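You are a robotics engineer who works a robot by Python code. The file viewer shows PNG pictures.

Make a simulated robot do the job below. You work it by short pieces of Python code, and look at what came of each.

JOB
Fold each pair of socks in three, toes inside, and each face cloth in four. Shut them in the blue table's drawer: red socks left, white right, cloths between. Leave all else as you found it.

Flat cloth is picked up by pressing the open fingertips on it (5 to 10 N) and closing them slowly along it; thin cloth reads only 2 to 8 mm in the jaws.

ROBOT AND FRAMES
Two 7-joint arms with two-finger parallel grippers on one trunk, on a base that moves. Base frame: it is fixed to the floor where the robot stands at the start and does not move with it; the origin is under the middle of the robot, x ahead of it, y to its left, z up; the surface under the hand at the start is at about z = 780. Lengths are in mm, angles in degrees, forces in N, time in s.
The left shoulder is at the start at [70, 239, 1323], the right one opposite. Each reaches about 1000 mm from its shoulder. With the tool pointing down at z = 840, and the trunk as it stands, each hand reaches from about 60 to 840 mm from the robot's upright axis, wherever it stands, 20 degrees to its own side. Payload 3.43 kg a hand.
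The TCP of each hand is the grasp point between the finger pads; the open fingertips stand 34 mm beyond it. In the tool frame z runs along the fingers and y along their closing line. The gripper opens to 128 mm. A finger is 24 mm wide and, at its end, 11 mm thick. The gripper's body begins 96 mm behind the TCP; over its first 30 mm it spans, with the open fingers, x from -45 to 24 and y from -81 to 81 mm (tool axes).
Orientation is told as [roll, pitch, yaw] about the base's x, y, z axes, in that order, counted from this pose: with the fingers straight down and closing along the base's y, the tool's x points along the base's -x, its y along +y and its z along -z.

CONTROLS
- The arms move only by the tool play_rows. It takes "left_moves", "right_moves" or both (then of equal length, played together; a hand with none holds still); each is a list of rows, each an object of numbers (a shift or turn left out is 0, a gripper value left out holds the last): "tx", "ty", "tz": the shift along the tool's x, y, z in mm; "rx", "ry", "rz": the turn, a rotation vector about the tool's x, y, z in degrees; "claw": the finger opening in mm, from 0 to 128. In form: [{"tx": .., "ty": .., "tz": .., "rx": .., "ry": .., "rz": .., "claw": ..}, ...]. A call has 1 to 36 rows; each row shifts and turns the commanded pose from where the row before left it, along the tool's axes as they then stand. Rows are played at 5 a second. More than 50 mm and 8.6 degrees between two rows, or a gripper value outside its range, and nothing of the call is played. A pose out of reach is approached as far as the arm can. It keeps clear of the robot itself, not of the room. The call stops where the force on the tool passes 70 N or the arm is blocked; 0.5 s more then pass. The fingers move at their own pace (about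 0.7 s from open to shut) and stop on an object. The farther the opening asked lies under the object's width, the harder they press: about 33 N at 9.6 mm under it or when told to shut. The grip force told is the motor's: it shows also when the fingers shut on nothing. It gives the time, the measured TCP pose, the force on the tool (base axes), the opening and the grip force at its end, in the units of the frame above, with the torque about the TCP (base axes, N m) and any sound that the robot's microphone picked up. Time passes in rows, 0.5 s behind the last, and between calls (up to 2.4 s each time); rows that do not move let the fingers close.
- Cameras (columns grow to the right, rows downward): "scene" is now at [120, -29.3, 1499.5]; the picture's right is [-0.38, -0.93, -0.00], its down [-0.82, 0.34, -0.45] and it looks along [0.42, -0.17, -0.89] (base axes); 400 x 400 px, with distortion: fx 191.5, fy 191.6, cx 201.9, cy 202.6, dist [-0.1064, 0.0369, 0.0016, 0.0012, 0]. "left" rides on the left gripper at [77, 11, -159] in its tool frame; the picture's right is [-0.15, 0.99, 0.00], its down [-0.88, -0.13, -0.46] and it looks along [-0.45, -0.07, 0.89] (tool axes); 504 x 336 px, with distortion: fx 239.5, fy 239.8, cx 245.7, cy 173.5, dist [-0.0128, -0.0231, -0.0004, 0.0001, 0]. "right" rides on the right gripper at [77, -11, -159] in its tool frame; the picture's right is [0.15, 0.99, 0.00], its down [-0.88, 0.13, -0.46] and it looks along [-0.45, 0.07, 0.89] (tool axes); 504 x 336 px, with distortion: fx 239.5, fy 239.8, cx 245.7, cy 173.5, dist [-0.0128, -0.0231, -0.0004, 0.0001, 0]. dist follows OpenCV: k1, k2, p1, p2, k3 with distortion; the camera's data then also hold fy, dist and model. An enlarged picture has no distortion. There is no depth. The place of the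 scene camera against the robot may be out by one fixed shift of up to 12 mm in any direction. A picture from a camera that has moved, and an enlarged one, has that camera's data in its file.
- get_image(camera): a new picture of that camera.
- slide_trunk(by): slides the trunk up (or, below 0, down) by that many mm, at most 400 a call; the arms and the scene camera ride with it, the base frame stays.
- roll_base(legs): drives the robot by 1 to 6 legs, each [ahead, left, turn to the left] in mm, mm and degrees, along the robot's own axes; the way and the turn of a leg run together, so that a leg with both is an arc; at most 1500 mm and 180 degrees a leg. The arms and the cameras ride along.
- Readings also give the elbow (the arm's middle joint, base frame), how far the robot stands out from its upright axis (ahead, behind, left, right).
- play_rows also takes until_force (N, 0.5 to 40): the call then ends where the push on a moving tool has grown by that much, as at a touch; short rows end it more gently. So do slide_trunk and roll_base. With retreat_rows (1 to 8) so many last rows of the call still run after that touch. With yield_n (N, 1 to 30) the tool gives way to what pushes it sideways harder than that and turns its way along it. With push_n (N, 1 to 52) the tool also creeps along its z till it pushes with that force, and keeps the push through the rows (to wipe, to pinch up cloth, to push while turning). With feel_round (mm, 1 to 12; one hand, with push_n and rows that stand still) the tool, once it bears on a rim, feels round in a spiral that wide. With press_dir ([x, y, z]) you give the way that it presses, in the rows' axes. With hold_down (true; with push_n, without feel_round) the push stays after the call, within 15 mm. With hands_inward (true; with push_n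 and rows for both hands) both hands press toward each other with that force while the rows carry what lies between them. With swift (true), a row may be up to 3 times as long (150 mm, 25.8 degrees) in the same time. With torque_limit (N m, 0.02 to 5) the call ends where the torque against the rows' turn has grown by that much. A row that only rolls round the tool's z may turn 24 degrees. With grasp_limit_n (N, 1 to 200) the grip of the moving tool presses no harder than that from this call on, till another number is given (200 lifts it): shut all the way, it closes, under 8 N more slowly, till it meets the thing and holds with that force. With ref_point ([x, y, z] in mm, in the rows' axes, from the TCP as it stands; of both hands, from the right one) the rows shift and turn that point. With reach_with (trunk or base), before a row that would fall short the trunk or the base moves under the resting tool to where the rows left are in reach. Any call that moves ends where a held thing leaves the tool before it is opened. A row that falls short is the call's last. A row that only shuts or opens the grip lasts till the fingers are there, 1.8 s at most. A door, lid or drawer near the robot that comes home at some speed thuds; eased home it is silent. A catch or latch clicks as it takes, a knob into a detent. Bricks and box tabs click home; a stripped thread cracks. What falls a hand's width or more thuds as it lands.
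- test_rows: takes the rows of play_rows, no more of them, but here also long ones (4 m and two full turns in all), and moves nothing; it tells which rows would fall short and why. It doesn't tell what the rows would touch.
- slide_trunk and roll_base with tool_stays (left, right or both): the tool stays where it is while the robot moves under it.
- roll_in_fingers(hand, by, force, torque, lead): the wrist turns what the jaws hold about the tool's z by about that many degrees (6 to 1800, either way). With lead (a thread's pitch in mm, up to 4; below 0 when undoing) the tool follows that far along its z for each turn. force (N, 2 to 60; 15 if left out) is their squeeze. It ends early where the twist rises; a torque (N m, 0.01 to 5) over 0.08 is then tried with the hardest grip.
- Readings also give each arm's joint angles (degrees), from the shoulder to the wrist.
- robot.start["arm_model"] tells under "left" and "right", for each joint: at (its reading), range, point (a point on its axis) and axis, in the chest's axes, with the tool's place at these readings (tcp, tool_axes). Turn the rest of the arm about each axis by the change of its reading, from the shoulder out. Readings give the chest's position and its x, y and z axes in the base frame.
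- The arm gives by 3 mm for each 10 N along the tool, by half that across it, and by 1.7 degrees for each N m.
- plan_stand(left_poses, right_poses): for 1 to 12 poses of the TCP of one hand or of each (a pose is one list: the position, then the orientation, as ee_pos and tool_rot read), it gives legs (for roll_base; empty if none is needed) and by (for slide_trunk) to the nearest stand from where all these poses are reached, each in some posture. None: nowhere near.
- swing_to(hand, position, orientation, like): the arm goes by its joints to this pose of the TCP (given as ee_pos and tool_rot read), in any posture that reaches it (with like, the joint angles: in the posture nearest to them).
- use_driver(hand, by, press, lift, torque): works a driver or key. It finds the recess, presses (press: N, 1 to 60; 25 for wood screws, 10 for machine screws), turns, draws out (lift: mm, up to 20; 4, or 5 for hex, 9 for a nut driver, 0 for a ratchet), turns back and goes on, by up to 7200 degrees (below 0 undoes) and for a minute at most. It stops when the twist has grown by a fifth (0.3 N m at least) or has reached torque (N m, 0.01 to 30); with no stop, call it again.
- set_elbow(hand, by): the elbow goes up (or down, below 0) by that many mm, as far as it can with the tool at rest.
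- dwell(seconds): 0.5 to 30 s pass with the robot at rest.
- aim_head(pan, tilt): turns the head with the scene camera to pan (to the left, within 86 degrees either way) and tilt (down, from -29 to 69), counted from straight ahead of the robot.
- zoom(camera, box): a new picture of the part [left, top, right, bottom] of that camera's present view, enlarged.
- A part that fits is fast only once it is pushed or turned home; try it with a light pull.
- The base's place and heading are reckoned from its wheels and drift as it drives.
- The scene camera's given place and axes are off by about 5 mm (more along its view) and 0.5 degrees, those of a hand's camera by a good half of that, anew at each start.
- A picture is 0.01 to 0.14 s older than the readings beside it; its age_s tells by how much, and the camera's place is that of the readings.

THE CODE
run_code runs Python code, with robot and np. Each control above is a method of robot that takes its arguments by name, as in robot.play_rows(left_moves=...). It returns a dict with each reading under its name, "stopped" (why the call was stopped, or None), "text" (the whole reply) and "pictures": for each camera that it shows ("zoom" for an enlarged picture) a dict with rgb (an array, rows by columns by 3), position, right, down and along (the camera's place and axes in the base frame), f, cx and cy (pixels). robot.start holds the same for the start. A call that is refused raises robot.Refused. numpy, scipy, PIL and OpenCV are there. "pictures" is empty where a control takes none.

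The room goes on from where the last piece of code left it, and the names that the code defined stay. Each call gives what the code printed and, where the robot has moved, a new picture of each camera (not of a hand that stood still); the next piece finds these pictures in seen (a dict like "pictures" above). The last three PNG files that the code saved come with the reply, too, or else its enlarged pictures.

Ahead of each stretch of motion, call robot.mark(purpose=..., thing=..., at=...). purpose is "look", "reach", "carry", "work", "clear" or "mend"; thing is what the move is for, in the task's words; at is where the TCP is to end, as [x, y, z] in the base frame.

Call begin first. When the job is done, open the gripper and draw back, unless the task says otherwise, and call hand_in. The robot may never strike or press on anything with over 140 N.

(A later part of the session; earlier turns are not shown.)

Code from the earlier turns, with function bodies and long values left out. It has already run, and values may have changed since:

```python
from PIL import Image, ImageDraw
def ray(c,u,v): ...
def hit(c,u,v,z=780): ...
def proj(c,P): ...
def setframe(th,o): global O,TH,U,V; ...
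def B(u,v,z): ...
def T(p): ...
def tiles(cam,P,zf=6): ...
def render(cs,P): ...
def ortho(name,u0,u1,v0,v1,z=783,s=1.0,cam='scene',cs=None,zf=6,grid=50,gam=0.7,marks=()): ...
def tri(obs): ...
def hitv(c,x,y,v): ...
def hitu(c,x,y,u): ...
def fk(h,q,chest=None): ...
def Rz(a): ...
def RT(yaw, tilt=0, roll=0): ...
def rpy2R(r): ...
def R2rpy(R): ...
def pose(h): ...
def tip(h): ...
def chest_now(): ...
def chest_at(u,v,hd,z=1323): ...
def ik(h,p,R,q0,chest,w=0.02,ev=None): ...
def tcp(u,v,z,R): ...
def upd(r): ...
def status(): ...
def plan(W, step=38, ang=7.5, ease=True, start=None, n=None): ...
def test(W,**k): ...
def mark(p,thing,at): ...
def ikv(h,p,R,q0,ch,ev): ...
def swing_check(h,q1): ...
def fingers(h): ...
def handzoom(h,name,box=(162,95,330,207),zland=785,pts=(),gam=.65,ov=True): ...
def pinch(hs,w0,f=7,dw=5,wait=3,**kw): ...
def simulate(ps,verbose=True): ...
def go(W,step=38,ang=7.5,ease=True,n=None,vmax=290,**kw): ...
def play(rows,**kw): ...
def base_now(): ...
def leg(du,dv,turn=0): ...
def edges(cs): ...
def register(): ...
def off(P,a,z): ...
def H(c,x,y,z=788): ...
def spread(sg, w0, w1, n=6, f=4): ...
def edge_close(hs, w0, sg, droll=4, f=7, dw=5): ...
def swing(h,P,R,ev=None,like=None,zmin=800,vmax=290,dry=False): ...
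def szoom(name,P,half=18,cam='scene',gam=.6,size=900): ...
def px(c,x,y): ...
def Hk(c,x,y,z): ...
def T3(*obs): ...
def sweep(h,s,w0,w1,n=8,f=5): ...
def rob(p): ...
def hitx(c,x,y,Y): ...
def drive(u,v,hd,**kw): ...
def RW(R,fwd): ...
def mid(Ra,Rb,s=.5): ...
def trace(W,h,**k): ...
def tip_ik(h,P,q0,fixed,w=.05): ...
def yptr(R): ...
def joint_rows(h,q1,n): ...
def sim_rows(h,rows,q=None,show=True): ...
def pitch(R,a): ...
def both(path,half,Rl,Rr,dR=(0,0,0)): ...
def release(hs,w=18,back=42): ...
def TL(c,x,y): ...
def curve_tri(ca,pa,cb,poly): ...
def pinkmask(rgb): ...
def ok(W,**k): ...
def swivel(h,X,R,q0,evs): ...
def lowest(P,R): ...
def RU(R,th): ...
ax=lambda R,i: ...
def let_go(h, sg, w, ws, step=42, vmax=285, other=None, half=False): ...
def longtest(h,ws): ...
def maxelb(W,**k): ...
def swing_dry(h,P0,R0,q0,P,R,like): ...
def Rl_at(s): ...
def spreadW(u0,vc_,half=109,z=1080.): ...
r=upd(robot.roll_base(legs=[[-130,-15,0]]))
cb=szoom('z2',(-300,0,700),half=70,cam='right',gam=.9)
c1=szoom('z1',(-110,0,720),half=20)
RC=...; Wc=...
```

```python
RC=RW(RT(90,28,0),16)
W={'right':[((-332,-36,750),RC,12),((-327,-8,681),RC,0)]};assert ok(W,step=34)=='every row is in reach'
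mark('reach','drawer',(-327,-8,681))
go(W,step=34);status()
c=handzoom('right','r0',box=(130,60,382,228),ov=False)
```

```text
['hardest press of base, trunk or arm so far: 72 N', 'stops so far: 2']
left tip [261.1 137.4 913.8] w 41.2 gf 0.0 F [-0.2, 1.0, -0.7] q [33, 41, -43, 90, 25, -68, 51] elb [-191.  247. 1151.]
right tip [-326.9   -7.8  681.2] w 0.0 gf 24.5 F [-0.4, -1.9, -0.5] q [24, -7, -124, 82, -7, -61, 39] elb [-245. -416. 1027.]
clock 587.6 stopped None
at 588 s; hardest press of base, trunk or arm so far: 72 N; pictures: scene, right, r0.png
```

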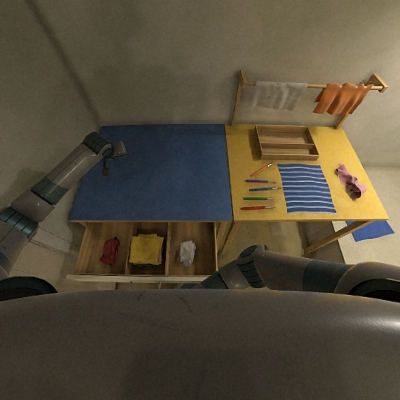

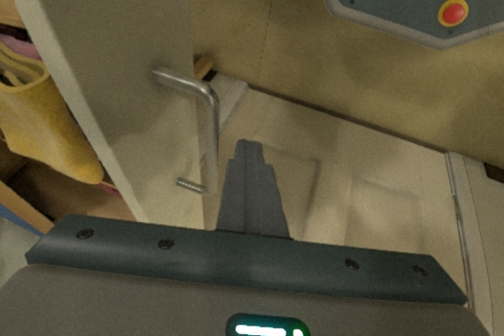

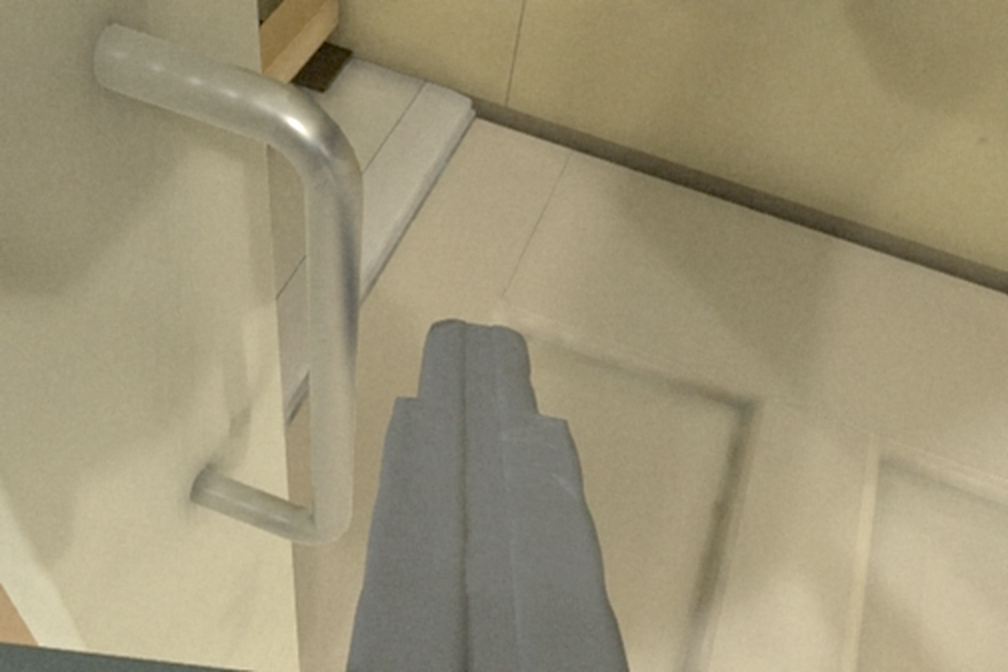

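```python
mark('work','drawer',(-50,-8,681))
steps=[6,9,13,18,22,22,22,22,20,16,12,7]
R=pose('right')[1];d=R.T@(B(1,0,0)-B(0,0,0))
rows=[dict(tx=float(d[0]*s),ty=float(d[1]*s),tz=float(d[2]*s)) for s in steps]
print(sum(steps));t=robot.test_rows(right_moves=rows)['text'].split('\nat ')[0];assert t=='every row is in reach',t
play({'right':rows});status()
c1=szoom('z1',(-30,0,730),half=40)
c=handzoom('right','r',box=(0,0,330,220),ov=False)
```

```text
189
['hardest press of base, trunk or arm so far: 72 N', 'stops so far: 2']
left tip [260.6 137.7 914.3] w 41.2 gf 0.1 F [0.6, 0.8, -0.1] q [33, 41, -43, 90, 25, -68, 51] elb [-191.  247. 1151.]
right tip [-149.9   -6.   681. ] w 0.0 gf 24.1 F [-16.6, 4.4, -1.7] q [39, -6, -120, 75, 10, -44, 31] elb [-144. -421. 1081.]
clock 590.4 stopped None
at 590 s; hardest press of base, trunk or arm so far: 72 N; pictures: scene, right, z1.png, r.png
```

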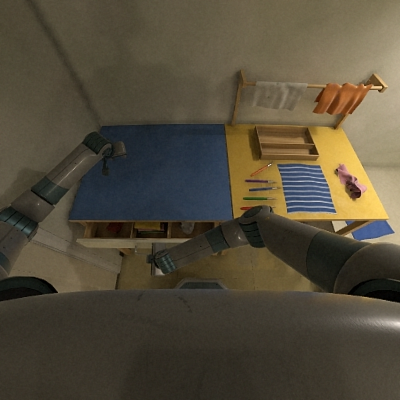

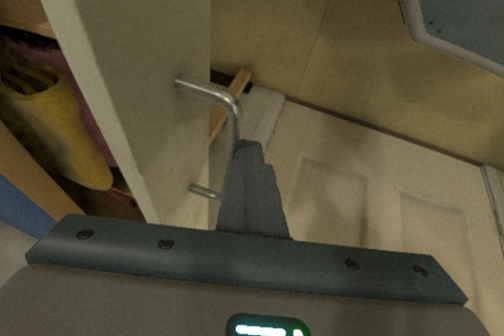

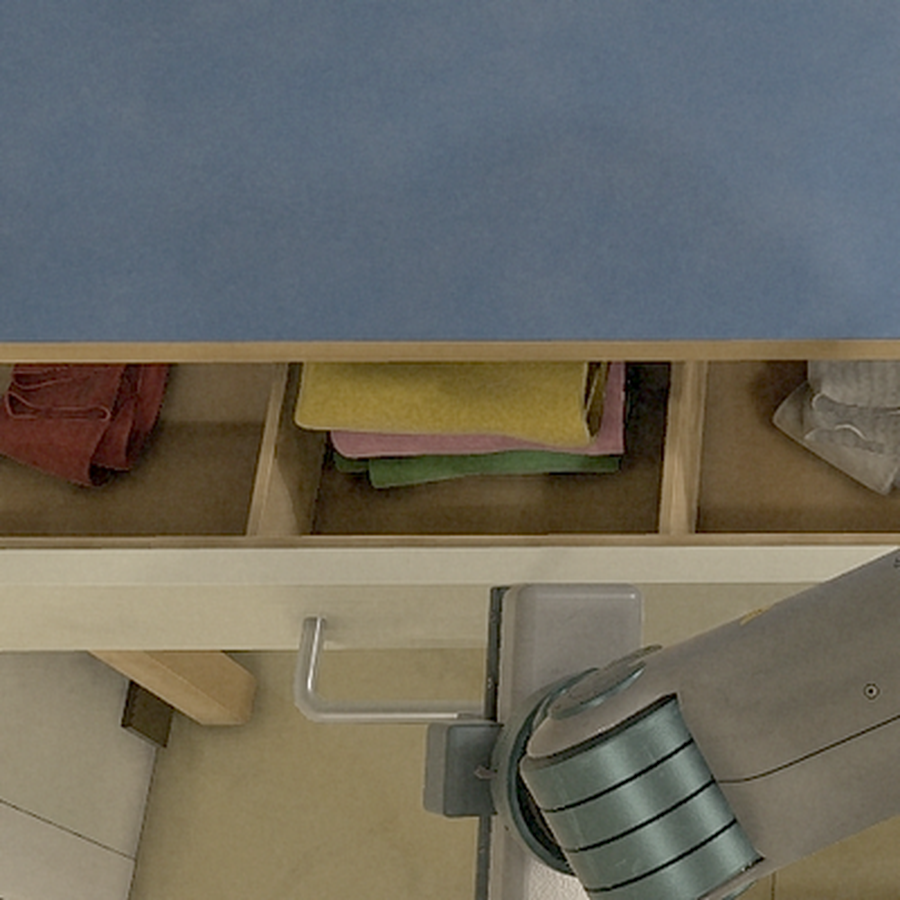

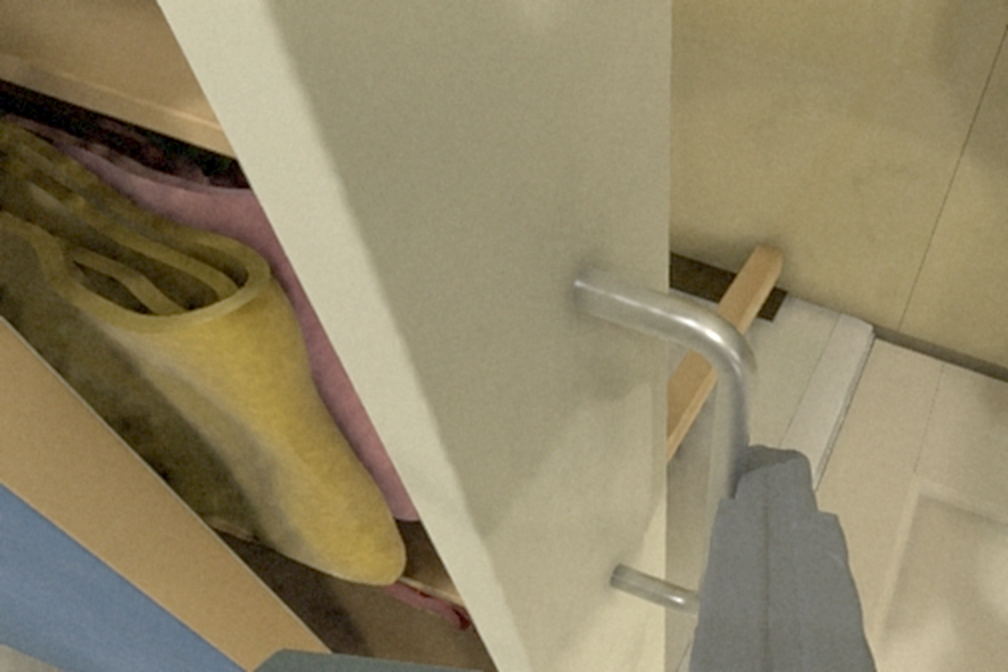

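```python
hb=Hk(c1,400,717,700);print(hb);rem=-39-hb[0];print('left to go',rem)
steps=np.array([8,14,18,18,12,6.]);steps*=(rem-20)/steps.sum()
mk=lambda ss:[dict(tx=float(d[0]*s),ty=float(d[1]*s),tz=float(d[2]*s)) for s in ss]
t=robot.test_rows(right_moves=mk(list(steps)+[4]*8))['text'].split('\nat ')[0];assert t=='every row is in reach',t
play({'right':mk(steps)});status()
r=play({'right':mk([4]*9)},until_force=12);status()
c1=szoom('z1',(-20,0,740),half=60)
```

```text
[-143.4   19.8  700. ]
left to go 104.4
['hardest press of base, trunk or arm so far: 72 N', 'stops so far: 2']
left tip [260.5 137.7 914.5] w 41.2 gf 0.0 F [0.6, 0.9, -0.1] q [33, 41, -43, 90, 25, -68, 51] elb [-191.  247. 1150.]
right tip [-65.3  -4.8 680.7] w 0.0 gf 24.4 F [-16.7, 4.9, -1.1] q [45, -8, -120, 66, 20, -34, 26] elb [-112. -409. 1109.]
clock 592.0 stopped None
['heard: thud', 'hardest press of base, trunk or arm so far: 72 N', 'stops so far: 2', "stopped in row 8 (right hand): the force on the tool changed by as much as was asked; the commanded pose now lies on the row's line, as far along as the tool got"]
left tip [262.7 136.4 913.5] w 41.2 gf 0.2 F [-0.1, 0.8, -1.1] q [33, 41, -43, 90, 25, -68, 51] elb [-190.  247. 1150.]
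right tip [-49.6  -4.6 680.9] w 0.0 gf 24.6 F [-4.6, 0.1, 1.4] q [46, -8, -120, 64, 24, -32, 23] elb [-107. -407. 1115.]
clock 594.1 stopped stopped in row 8 (right hand): the force on the tool changed by as much as was asked; the commanded pose now lies on the row's line, as far along as the tool got
at 594 s; hardest press of base, trunk or arm so far: 72 N; pictures: scene, right, z1.png
```

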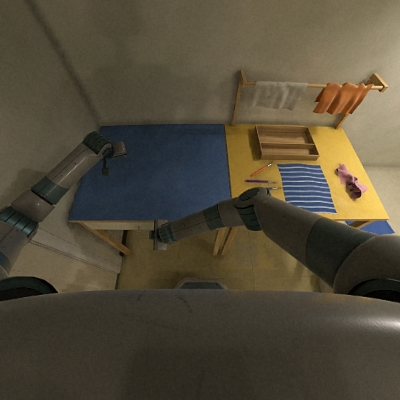

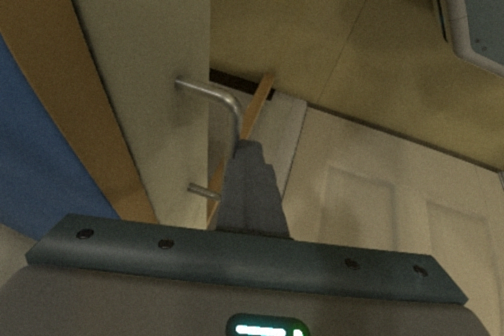

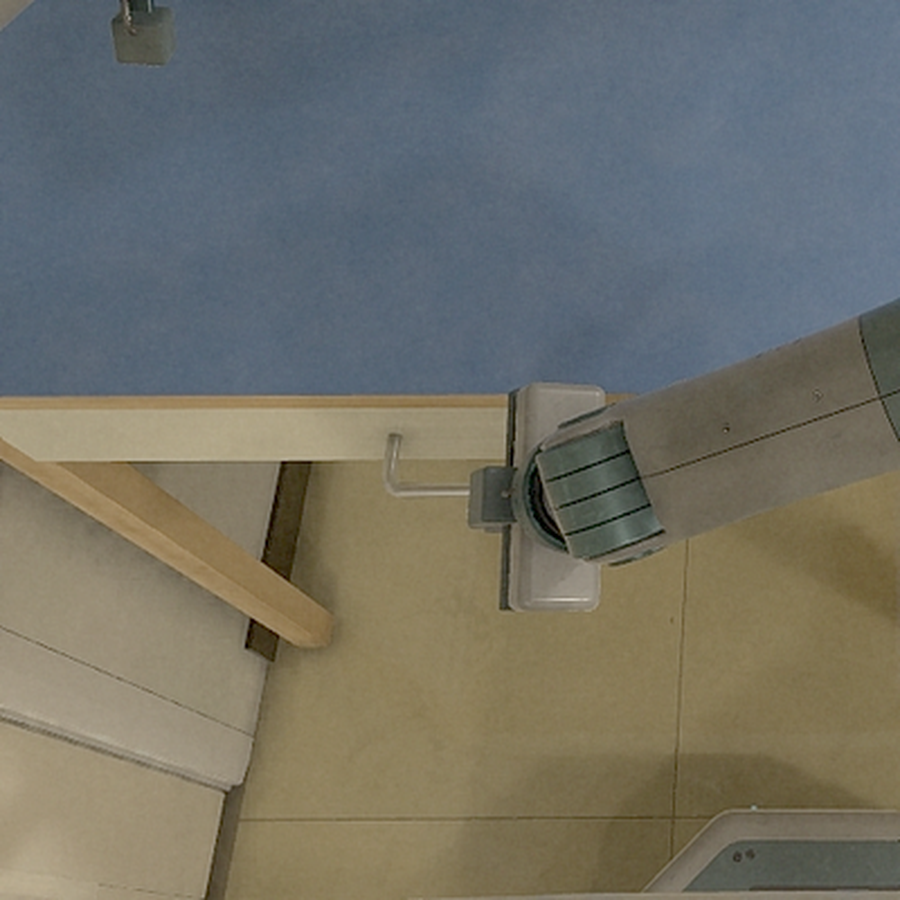

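```python
cz=szoom('z1',(-30,50,720),half=16);print('bar',Hk(c1,430,490,700))
RE=RW(RT(90,22,0),14)
W={'right':[((-90,-14,695),RC,8),((-150,-90,780),mid(RC,RE,.5),50),((-150,-200,880),RE,80)]}
assert ok(W,step=36)=='every row is in reach'
mark('clear','drawer',(-150,-200,880))
go(W,step=36);status()
c1=szoom('z2',(-20,0,740),half=75)
cs,_=ortho('o1',-100,680,-1250,420,s=.7,z=783,grid=0,zf=3)
c=handzoom('right','r',box=(0,40,330,260),ov=False)
```

```text
bar [-39.3  33.6 700. ]
['hardest press of base, trunk or arm so far: 72 N', 'stops so far: 2']
left tip [261.  137.6 913.8] w 41.2 gf 0.0 F [1.1, 1.2, -0.1] q [33, 41, -43, 90, 25, -68, 51] elb [-192.  248. 1150.]
right tip [-150.4 -199.5  878.6] w 80.8 gf 0.1 F [0.0, -1.0, -0.5] q [56, 17, -118, 129, 17, -74, 34] elb [ -56. -593. 1177.]
clock 597.0 stopped None
at 597 s; hardest press of base, trunk or arm so far: 72 N; pictures: scene, right, z2.png, o1.png, r.png
```

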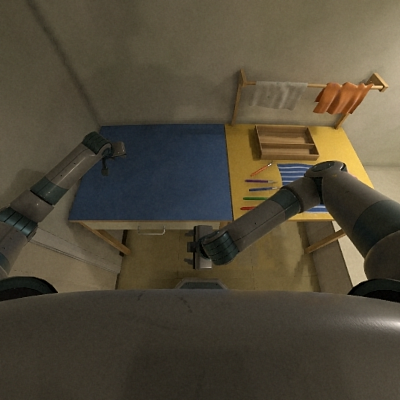

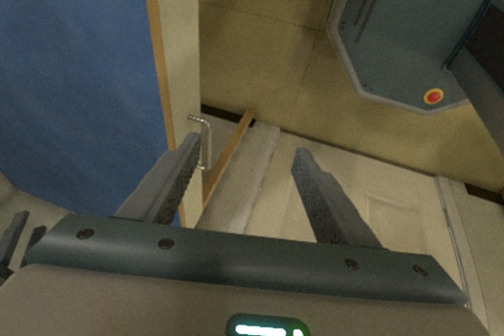

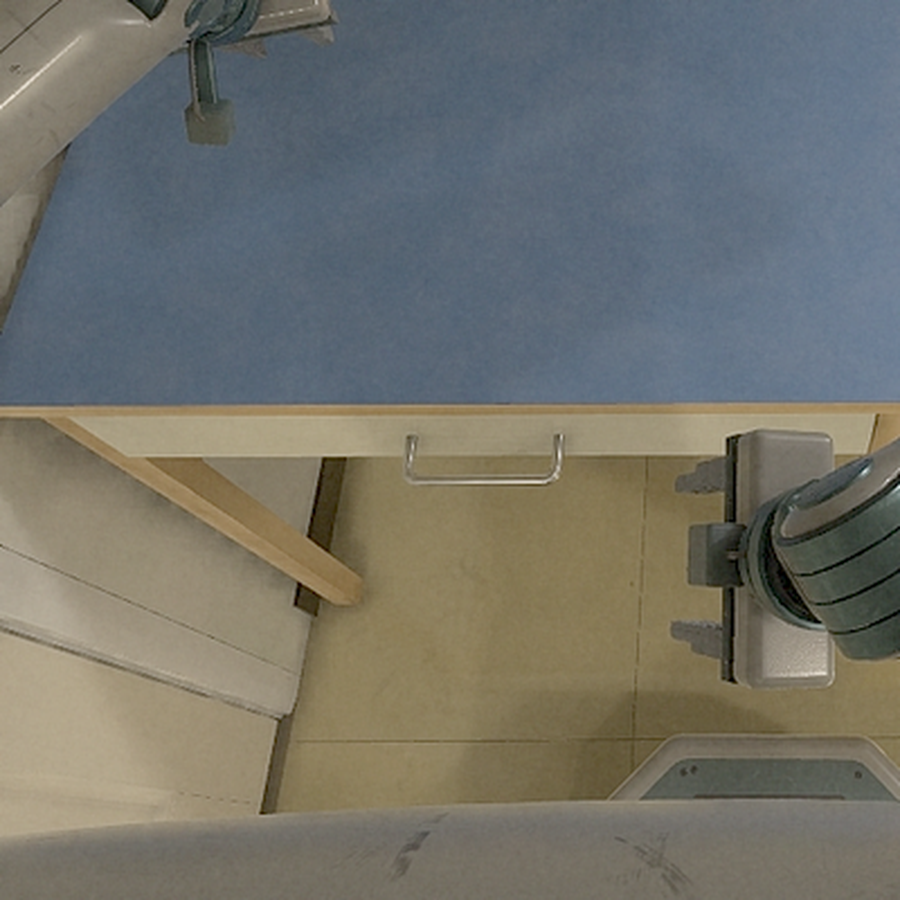

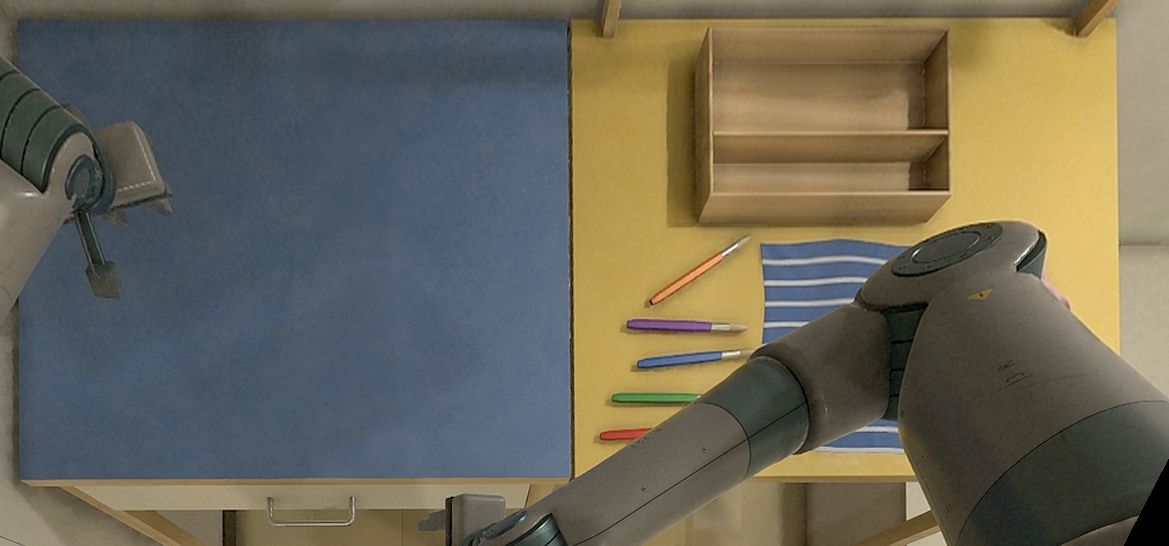

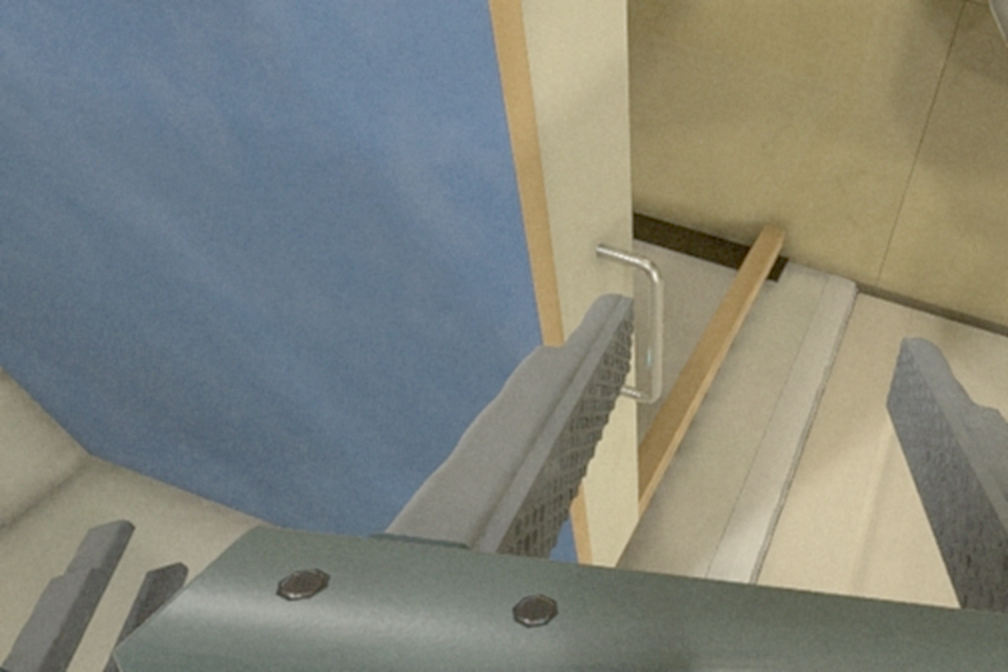

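```python
import os,glob
print(os.getcwd());fs=sorted(glob.glob('*.png'),key=os.path.getmtime);print(len(fs),fs[:60])
s0=robot.start['pictures']['scene']
us=np.arange(680,-40,-1.);vs=np.arange(420,-1250,-1.);P=B(us[:,None],vs[None,:],783)
try:
    raw=render([s0],P);Image.fromarray((255*(raw/255)**.7).astype(np.uint8)).resize((1169,504)).save('start_ortho.png')
except Exception as e: print(e)
```

```text
/workdir/runs/start0
27 ['s_scene.png', 's_right.png', 's_left.png', 'c_y.png', 'c_p.png', 'c_g.png', 'topR.png', 'topL.png', 'hr0.png', 'hr1.png', 'd2.png', 'b1.png', 'b2.png', 'd1.png', 'z4.png', 'hr.png', 'top.png', 'hl0.png', 'hl.png', 'l0.png', 'l.png', 'z3.png', 'r0.png', 'z1.png', 'z2.png', 'o1.png', 'r.png']
at 597 s; hardest press of base, trunk or arm so far: 72 N; pictures: start_ortho.png
```

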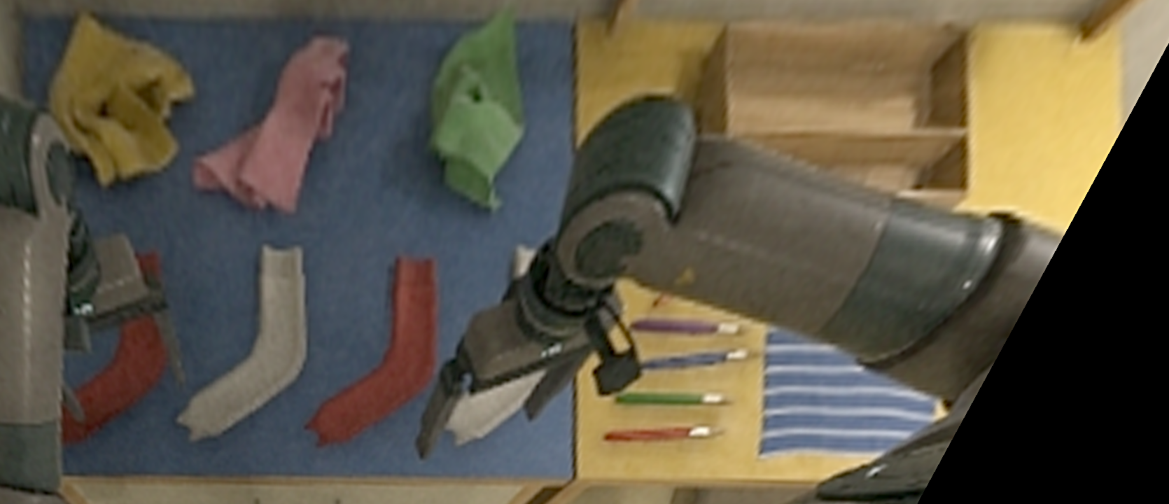

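Request:
hand_in()

```text
Handed in.
```

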